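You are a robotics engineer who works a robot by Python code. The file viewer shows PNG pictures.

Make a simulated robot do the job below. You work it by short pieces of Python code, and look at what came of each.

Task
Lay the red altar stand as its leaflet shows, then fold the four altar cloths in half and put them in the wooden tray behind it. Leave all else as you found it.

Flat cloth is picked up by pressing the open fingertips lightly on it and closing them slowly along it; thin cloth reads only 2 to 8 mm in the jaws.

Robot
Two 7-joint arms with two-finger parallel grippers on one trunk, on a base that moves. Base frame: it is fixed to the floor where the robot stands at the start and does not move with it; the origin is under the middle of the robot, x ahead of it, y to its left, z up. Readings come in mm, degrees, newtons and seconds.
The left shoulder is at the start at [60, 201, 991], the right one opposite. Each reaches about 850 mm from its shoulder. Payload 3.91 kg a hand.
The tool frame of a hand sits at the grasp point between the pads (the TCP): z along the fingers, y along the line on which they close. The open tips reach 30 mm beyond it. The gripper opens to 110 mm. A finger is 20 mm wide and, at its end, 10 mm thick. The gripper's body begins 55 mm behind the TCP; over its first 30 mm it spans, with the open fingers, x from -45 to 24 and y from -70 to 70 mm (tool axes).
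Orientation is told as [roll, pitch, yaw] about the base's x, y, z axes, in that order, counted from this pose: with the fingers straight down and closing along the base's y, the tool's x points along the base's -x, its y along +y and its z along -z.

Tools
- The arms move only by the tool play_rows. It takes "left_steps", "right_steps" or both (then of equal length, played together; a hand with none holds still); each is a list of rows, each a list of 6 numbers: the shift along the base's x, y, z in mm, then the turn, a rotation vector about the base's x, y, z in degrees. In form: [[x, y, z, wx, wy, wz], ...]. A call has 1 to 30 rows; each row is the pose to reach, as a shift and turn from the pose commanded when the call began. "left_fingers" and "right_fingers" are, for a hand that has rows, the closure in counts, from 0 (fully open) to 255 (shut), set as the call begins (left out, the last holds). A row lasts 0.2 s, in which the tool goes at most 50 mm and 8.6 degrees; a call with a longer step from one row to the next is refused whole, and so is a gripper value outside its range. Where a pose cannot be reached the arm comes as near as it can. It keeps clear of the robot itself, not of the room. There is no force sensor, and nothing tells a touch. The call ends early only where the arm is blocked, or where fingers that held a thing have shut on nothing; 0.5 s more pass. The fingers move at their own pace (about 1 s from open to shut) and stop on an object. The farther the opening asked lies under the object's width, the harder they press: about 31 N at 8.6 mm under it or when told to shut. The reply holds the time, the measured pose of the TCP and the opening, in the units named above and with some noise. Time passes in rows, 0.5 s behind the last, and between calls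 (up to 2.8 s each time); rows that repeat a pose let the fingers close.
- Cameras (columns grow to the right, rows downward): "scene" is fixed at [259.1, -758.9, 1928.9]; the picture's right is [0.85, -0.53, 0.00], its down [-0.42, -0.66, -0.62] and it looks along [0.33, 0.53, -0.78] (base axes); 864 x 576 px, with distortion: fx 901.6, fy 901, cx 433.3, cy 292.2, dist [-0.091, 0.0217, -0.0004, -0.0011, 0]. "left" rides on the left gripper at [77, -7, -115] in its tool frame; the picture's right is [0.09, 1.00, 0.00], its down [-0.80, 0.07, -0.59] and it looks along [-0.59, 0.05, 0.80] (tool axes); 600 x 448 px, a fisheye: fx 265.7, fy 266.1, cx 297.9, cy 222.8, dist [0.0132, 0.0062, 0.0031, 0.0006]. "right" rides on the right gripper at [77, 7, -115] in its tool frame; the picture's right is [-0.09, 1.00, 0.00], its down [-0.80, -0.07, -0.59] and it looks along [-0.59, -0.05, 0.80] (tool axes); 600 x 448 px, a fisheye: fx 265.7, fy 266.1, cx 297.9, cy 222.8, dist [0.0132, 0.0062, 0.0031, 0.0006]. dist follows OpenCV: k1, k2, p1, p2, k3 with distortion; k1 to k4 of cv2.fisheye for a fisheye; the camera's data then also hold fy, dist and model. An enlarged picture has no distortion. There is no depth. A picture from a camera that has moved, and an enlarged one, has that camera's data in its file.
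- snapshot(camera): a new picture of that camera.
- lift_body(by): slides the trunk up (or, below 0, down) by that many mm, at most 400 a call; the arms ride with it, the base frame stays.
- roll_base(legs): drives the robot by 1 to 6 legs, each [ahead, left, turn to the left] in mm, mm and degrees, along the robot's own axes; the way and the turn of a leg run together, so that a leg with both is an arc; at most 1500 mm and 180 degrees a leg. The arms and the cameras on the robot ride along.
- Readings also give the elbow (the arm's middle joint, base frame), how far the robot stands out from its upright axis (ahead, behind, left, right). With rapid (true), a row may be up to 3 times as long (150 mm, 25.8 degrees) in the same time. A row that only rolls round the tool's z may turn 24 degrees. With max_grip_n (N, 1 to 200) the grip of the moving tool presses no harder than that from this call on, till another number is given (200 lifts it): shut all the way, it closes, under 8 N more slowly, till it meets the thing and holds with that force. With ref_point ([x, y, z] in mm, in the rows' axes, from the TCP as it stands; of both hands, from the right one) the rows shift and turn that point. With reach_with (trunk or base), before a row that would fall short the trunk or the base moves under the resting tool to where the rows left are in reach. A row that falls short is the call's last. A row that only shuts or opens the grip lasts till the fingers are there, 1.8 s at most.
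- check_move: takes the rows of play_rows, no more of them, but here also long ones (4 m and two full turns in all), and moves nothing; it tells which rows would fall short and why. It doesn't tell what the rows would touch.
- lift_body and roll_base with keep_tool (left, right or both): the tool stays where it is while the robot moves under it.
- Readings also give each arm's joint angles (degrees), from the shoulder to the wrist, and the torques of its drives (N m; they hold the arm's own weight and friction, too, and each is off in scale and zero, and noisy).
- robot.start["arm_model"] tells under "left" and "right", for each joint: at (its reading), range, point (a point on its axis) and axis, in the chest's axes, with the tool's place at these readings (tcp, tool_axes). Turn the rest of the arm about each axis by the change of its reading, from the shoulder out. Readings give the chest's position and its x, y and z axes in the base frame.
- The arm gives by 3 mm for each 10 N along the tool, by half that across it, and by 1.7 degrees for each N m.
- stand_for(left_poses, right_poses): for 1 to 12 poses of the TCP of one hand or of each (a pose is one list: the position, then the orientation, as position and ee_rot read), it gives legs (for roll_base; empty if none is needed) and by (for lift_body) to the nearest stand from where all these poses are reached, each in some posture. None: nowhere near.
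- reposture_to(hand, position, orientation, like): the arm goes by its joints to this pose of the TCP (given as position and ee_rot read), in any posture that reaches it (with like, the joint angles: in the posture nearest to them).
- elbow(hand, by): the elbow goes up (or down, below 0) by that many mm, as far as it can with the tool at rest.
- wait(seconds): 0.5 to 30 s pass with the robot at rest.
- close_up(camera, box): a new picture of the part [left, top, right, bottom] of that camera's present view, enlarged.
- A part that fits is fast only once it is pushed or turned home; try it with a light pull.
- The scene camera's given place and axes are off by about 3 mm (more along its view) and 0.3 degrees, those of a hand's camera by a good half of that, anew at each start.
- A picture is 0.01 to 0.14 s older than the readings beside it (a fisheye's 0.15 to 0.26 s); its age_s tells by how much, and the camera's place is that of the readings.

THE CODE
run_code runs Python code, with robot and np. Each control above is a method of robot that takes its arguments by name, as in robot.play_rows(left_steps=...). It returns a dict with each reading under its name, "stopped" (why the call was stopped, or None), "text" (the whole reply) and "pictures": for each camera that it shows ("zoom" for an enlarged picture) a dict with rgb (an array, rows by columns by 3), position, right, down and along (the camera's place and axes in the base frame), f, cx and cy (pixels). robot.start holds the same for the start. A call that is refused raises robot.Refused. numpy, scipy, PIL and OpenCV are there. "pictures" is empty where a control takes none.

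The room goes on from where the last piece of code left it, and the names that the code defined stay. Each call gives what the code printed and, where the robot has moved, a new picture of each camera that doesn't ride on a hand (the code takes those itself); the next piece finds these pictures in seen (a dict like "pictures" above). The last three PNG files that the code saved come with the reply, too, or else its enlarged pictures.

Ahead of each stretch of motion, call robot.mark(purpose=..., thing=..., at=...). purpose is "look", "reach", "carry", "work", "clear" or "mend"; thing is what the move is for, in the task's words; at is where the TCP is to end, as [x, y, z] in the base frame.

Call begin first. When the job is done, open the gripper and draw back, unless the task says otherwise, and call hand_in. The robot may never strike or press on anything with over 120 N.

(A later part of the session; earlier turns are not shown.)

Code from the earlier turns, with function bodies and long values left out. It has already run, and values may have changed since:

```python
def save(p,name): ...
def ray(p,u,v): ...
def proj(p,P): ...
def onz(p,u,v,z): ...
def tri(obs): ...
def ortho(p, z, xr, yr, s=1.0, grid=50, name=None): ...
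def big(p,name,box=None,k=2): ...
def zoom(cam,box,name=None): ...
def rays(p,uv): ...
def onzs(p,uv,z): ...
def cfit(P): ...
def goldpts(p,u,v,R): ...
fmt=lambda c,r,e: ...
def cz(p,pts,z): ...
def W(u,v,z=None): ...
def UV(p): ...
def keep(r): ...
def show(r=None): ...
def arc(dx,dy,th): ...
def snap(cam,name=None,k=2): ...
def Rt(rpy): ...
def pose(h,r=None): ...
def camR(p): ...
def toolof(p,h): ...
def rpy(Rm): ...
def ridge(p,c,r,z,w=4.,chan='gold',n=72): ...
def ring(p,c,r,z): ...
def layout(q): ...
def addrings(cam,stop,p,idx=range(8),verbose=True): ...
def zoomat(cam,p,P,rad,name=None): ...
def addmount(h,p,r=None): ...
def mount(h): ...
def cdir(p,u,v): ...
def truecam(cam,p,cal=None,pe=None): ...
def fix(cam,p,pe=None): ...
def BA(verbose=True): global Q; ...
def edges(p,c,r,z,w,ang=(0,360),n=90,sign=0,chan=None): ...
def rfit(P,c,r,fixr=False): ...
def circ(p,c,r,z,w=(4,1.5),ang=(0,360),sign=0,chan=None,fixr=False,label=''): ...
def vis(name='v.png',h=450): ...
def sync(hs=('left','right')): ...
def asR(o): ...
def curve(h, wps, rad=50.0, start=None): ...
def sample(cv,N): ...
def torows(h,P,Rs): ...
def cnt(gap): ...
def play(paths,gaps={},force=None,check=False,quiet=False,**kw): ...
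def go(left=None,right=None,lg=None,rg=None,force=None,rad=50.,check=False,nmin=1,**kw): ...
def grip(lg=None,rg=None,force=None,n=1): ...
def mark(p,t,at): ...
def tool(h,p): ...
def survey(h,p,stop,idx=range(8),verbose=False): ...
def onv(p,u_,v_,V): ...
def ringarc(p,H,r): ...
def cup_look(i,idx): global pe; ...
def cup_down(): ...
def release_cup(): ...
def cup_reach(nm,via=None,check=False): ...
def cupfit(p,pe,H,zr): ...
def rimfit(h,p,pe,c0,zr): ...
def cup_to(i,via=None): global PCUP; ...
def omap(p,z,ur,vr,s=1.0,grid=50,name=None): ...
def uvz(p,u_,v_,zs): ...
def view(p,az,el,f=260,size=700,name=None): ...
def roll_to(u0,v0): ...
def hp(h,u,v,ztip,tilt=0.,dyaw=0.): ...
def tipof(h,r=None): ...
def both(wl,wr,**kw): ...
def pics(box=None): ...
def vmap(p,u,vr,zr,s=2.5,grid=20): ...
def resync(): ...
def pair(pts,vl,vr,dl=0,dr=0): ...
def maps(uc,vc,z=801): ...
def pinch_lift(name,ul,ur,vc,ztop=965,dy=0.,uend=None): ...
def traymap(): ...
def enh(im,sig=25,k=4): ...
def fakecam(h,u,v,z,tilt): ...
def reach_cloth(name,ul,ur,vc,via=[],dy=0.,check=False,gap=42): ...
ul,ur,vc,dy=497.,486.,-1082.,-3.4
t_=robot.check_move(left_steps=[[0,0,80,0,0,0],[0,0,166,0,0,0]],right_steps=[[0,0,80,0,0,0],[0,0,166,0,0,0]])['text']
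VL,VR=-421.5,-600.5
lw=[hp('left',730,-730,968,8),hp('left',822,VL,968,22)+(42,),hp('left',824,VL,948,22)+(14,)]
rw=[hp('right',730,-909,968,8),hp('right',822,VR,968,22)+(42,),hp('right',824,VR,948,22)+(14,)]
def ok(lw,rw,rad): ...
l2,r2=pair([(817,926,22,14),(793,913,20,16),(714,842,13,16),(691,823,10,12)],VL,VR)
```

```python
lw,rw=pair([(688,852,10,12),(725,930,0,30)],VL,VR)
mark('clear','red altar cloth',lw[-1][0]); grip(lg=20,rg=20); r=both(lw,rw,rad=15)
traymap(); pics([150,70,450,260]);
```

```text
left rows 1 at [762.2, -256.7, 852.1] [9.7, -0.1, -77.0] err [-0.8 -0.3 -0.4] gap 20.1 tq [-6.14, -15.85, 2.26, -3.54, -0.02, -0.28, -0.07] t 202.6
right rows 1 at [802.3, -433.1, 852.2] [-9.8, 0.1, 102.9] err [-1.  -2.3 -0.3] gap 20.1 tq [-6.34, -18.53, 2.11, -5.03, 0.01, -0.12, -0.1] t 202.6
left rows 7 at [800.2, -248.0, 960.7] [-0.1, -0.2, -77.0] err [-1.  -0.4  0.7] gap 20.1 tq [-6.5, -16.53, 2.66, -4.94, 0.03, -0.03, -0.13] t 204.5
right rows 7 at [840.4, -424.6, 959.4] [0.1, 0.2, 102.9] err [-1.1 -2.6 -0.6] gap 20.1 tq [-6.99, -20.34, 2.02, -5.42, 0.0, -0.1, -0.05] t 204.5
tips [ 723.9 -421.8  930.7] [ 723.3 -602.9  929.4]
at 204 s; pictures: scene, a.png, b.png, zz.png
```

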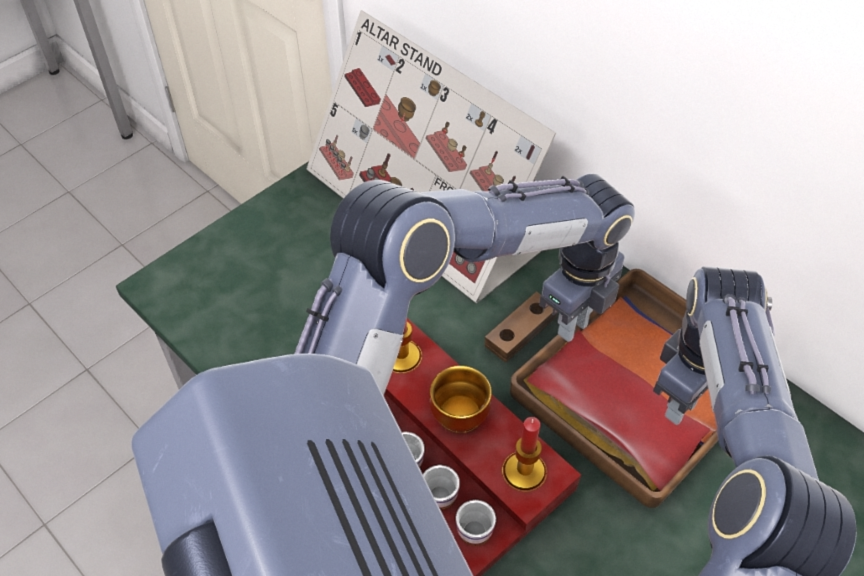

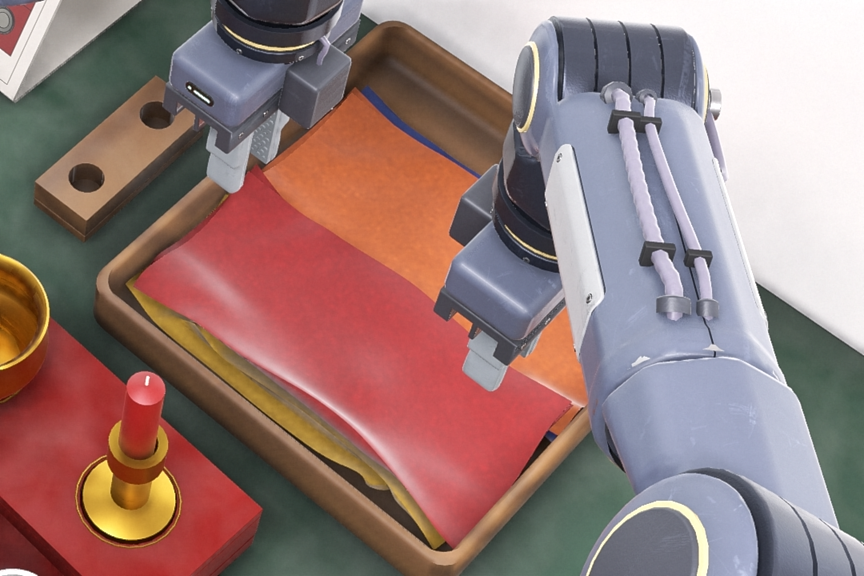

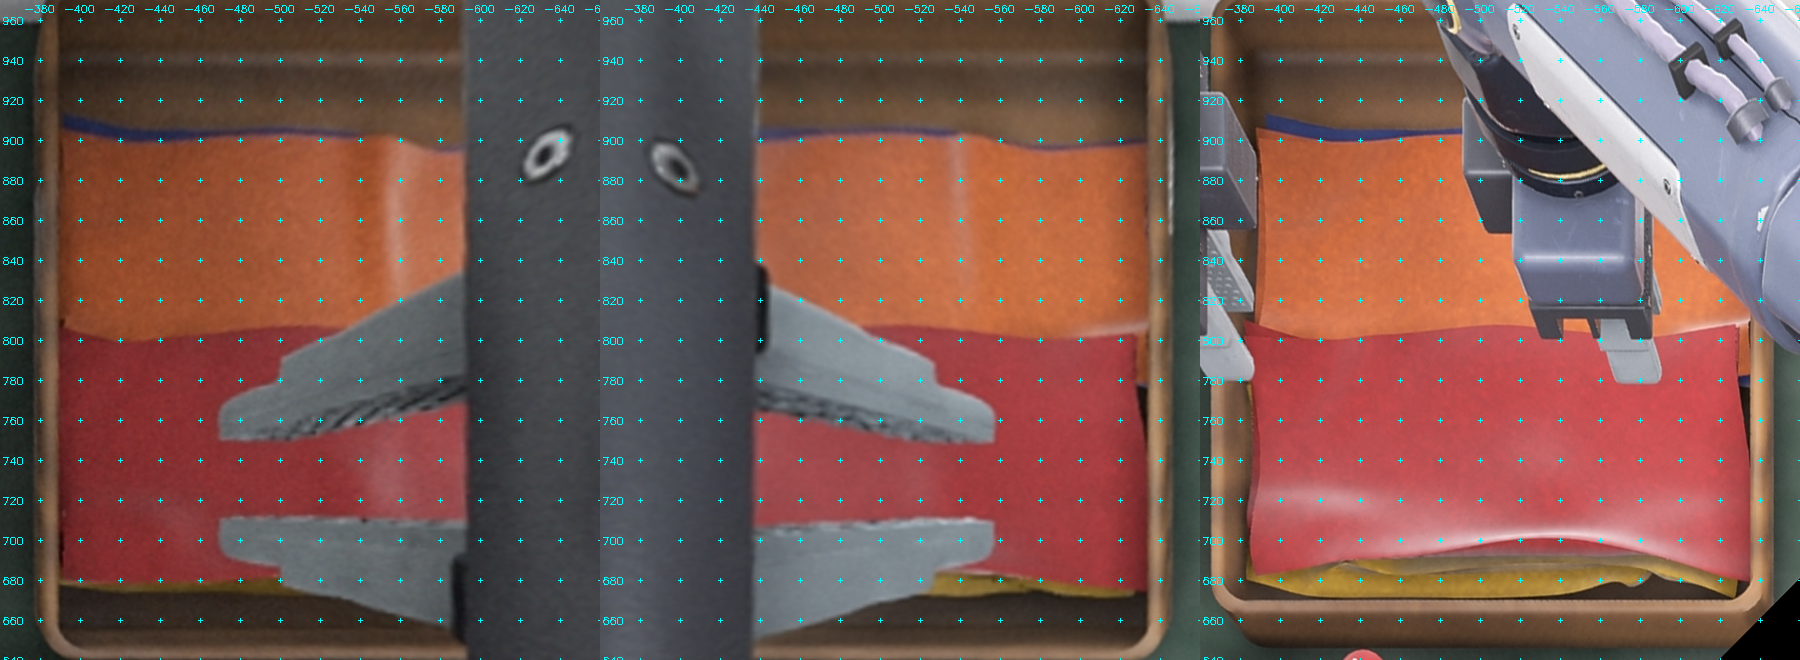

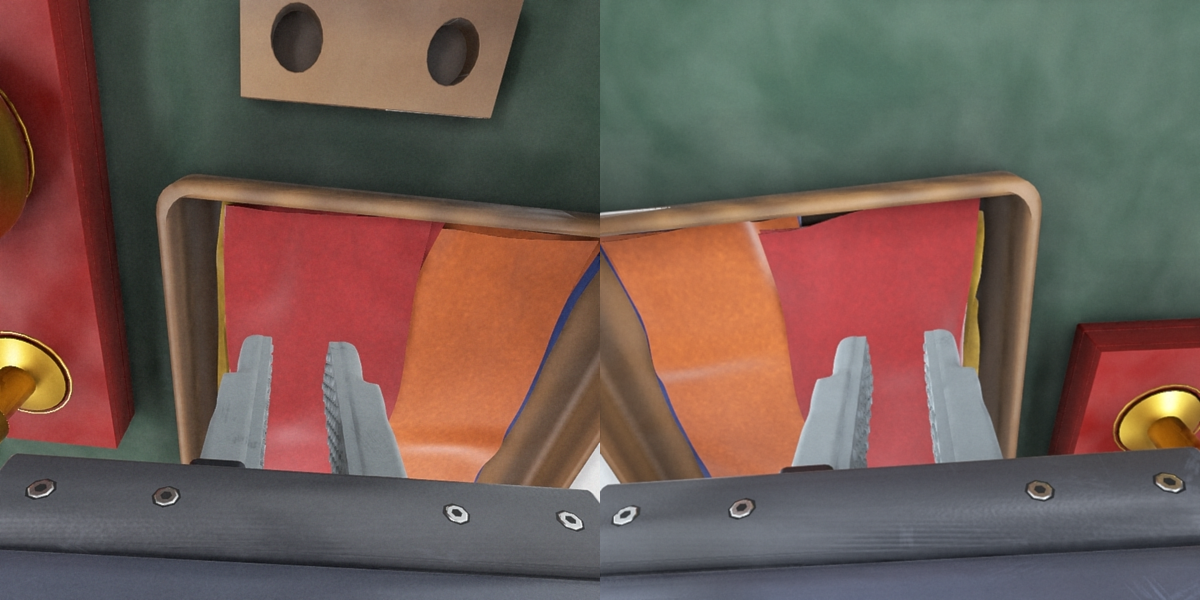

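```python
lw=[hp('left',700,-680,1000),hp('left',560,-760,1000)]; rw=[hp('right',700,-870,1000),hp('right',560,-980,1000)]
assert ok(lw,rw,60)
mark('clear','altar cloths',lw[-1][0]); r=both(lw,rw,lg=110,rg=110,rad=60)
zoom('scene',[500,260,800,510],'a.png'); zoom('scene',[340,285,600,560],'b.png')
a=snap('left','l0.png')
```

```text
every row is in reach
left rows 12 at [715.7, -615.0, 1029.7] [0.0, 0.1, -77.0] err [-0.9 -0.5 -0.3] gap 110.2 tq [-4.48, -14.28, 2.07, -4.87, -0.06, -0.17, -0.08] t 208.0
right rows 12 at [765.4, -830.8, 1029.3] [0.0, 0.0, 102.9] err [-0.7 -1.9 -0.7] gap 110.2 tq [-3.43, -11.64, 2.27, -4.9, 0.12, -0.06, -0.16] t 208.0
tips [ 559.  -760.2  999.7] [ 558.9 -981.7  999.3]
at 208 s; pictures: scene, a.png, b.png, l0.png
```

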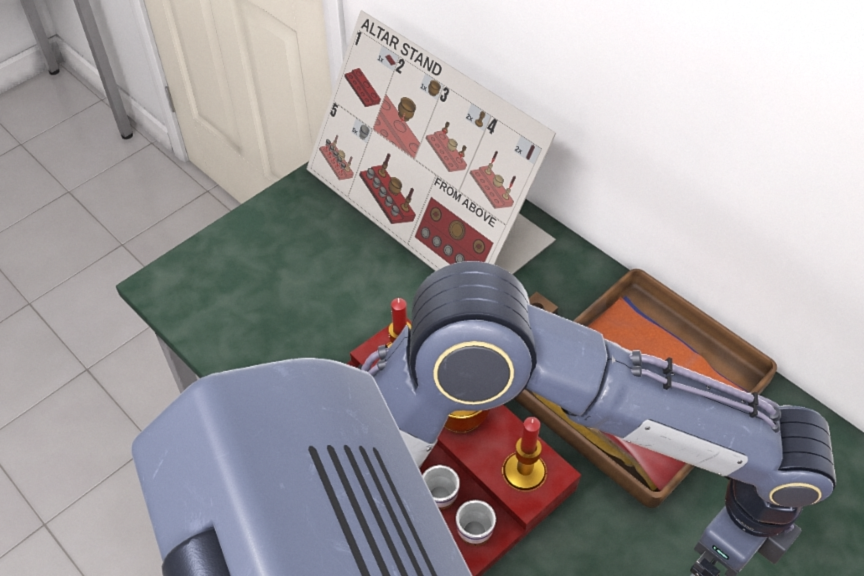

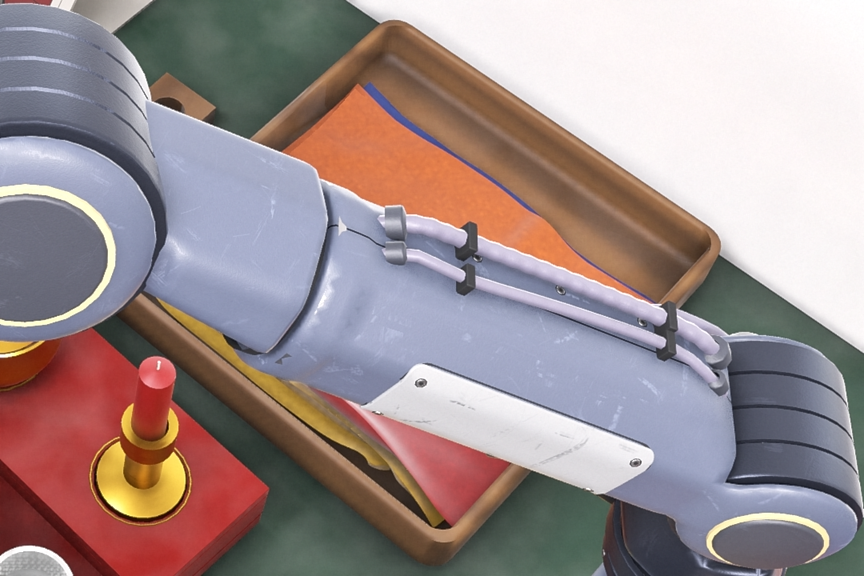

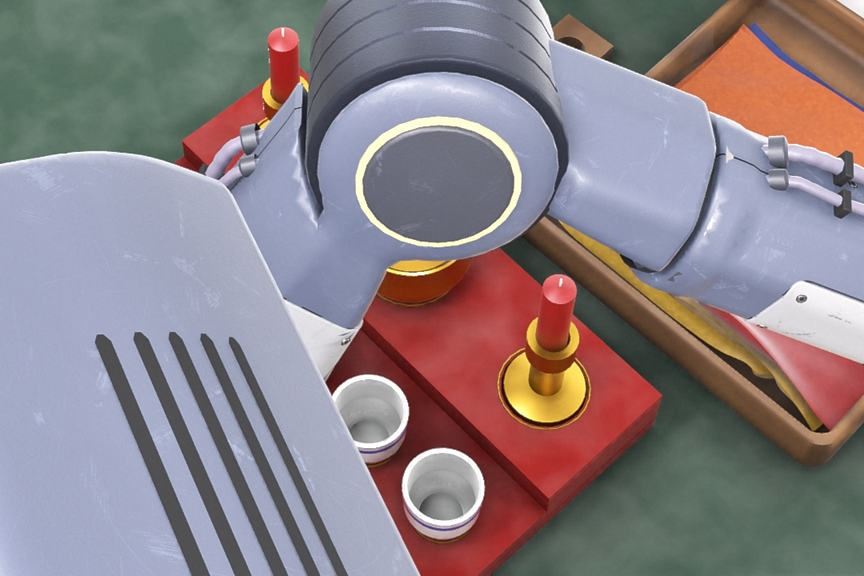

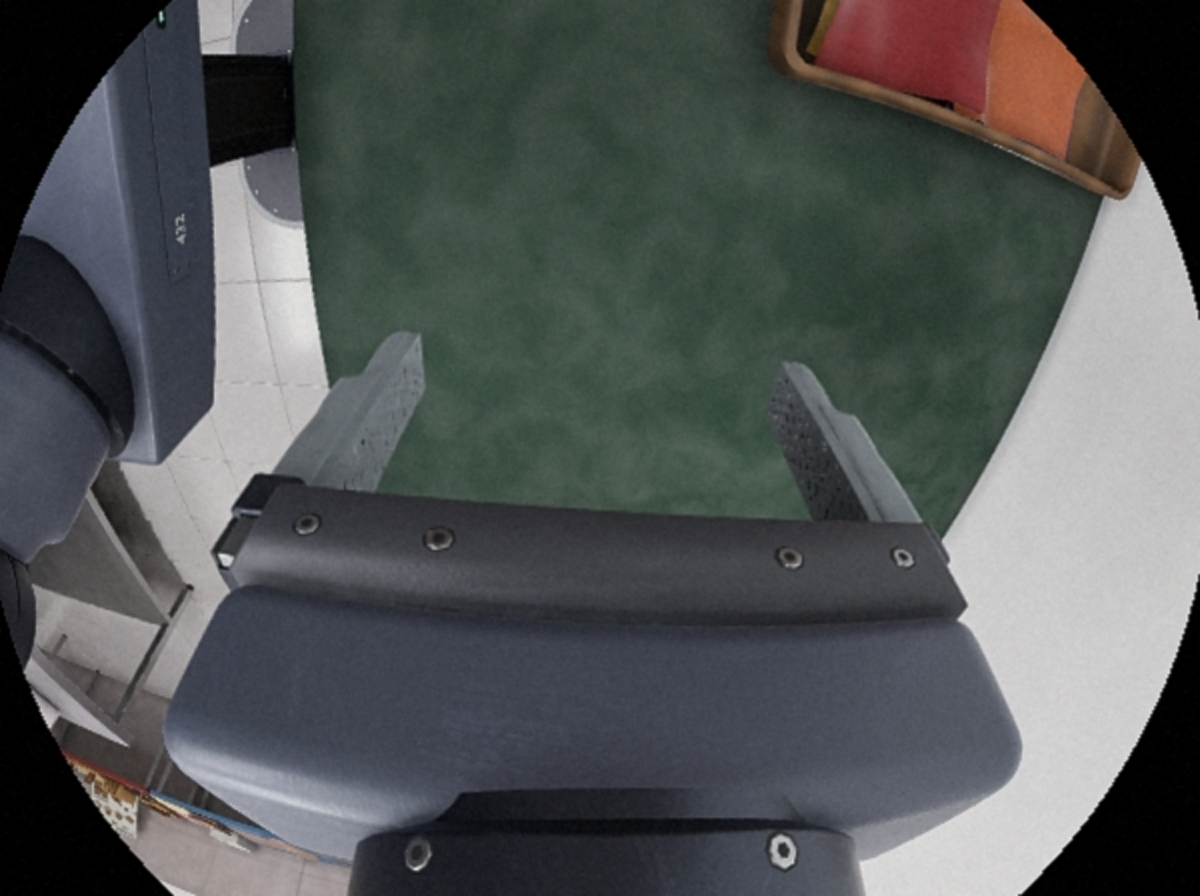

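Request:
hand_in()

```text
Handed in.
```

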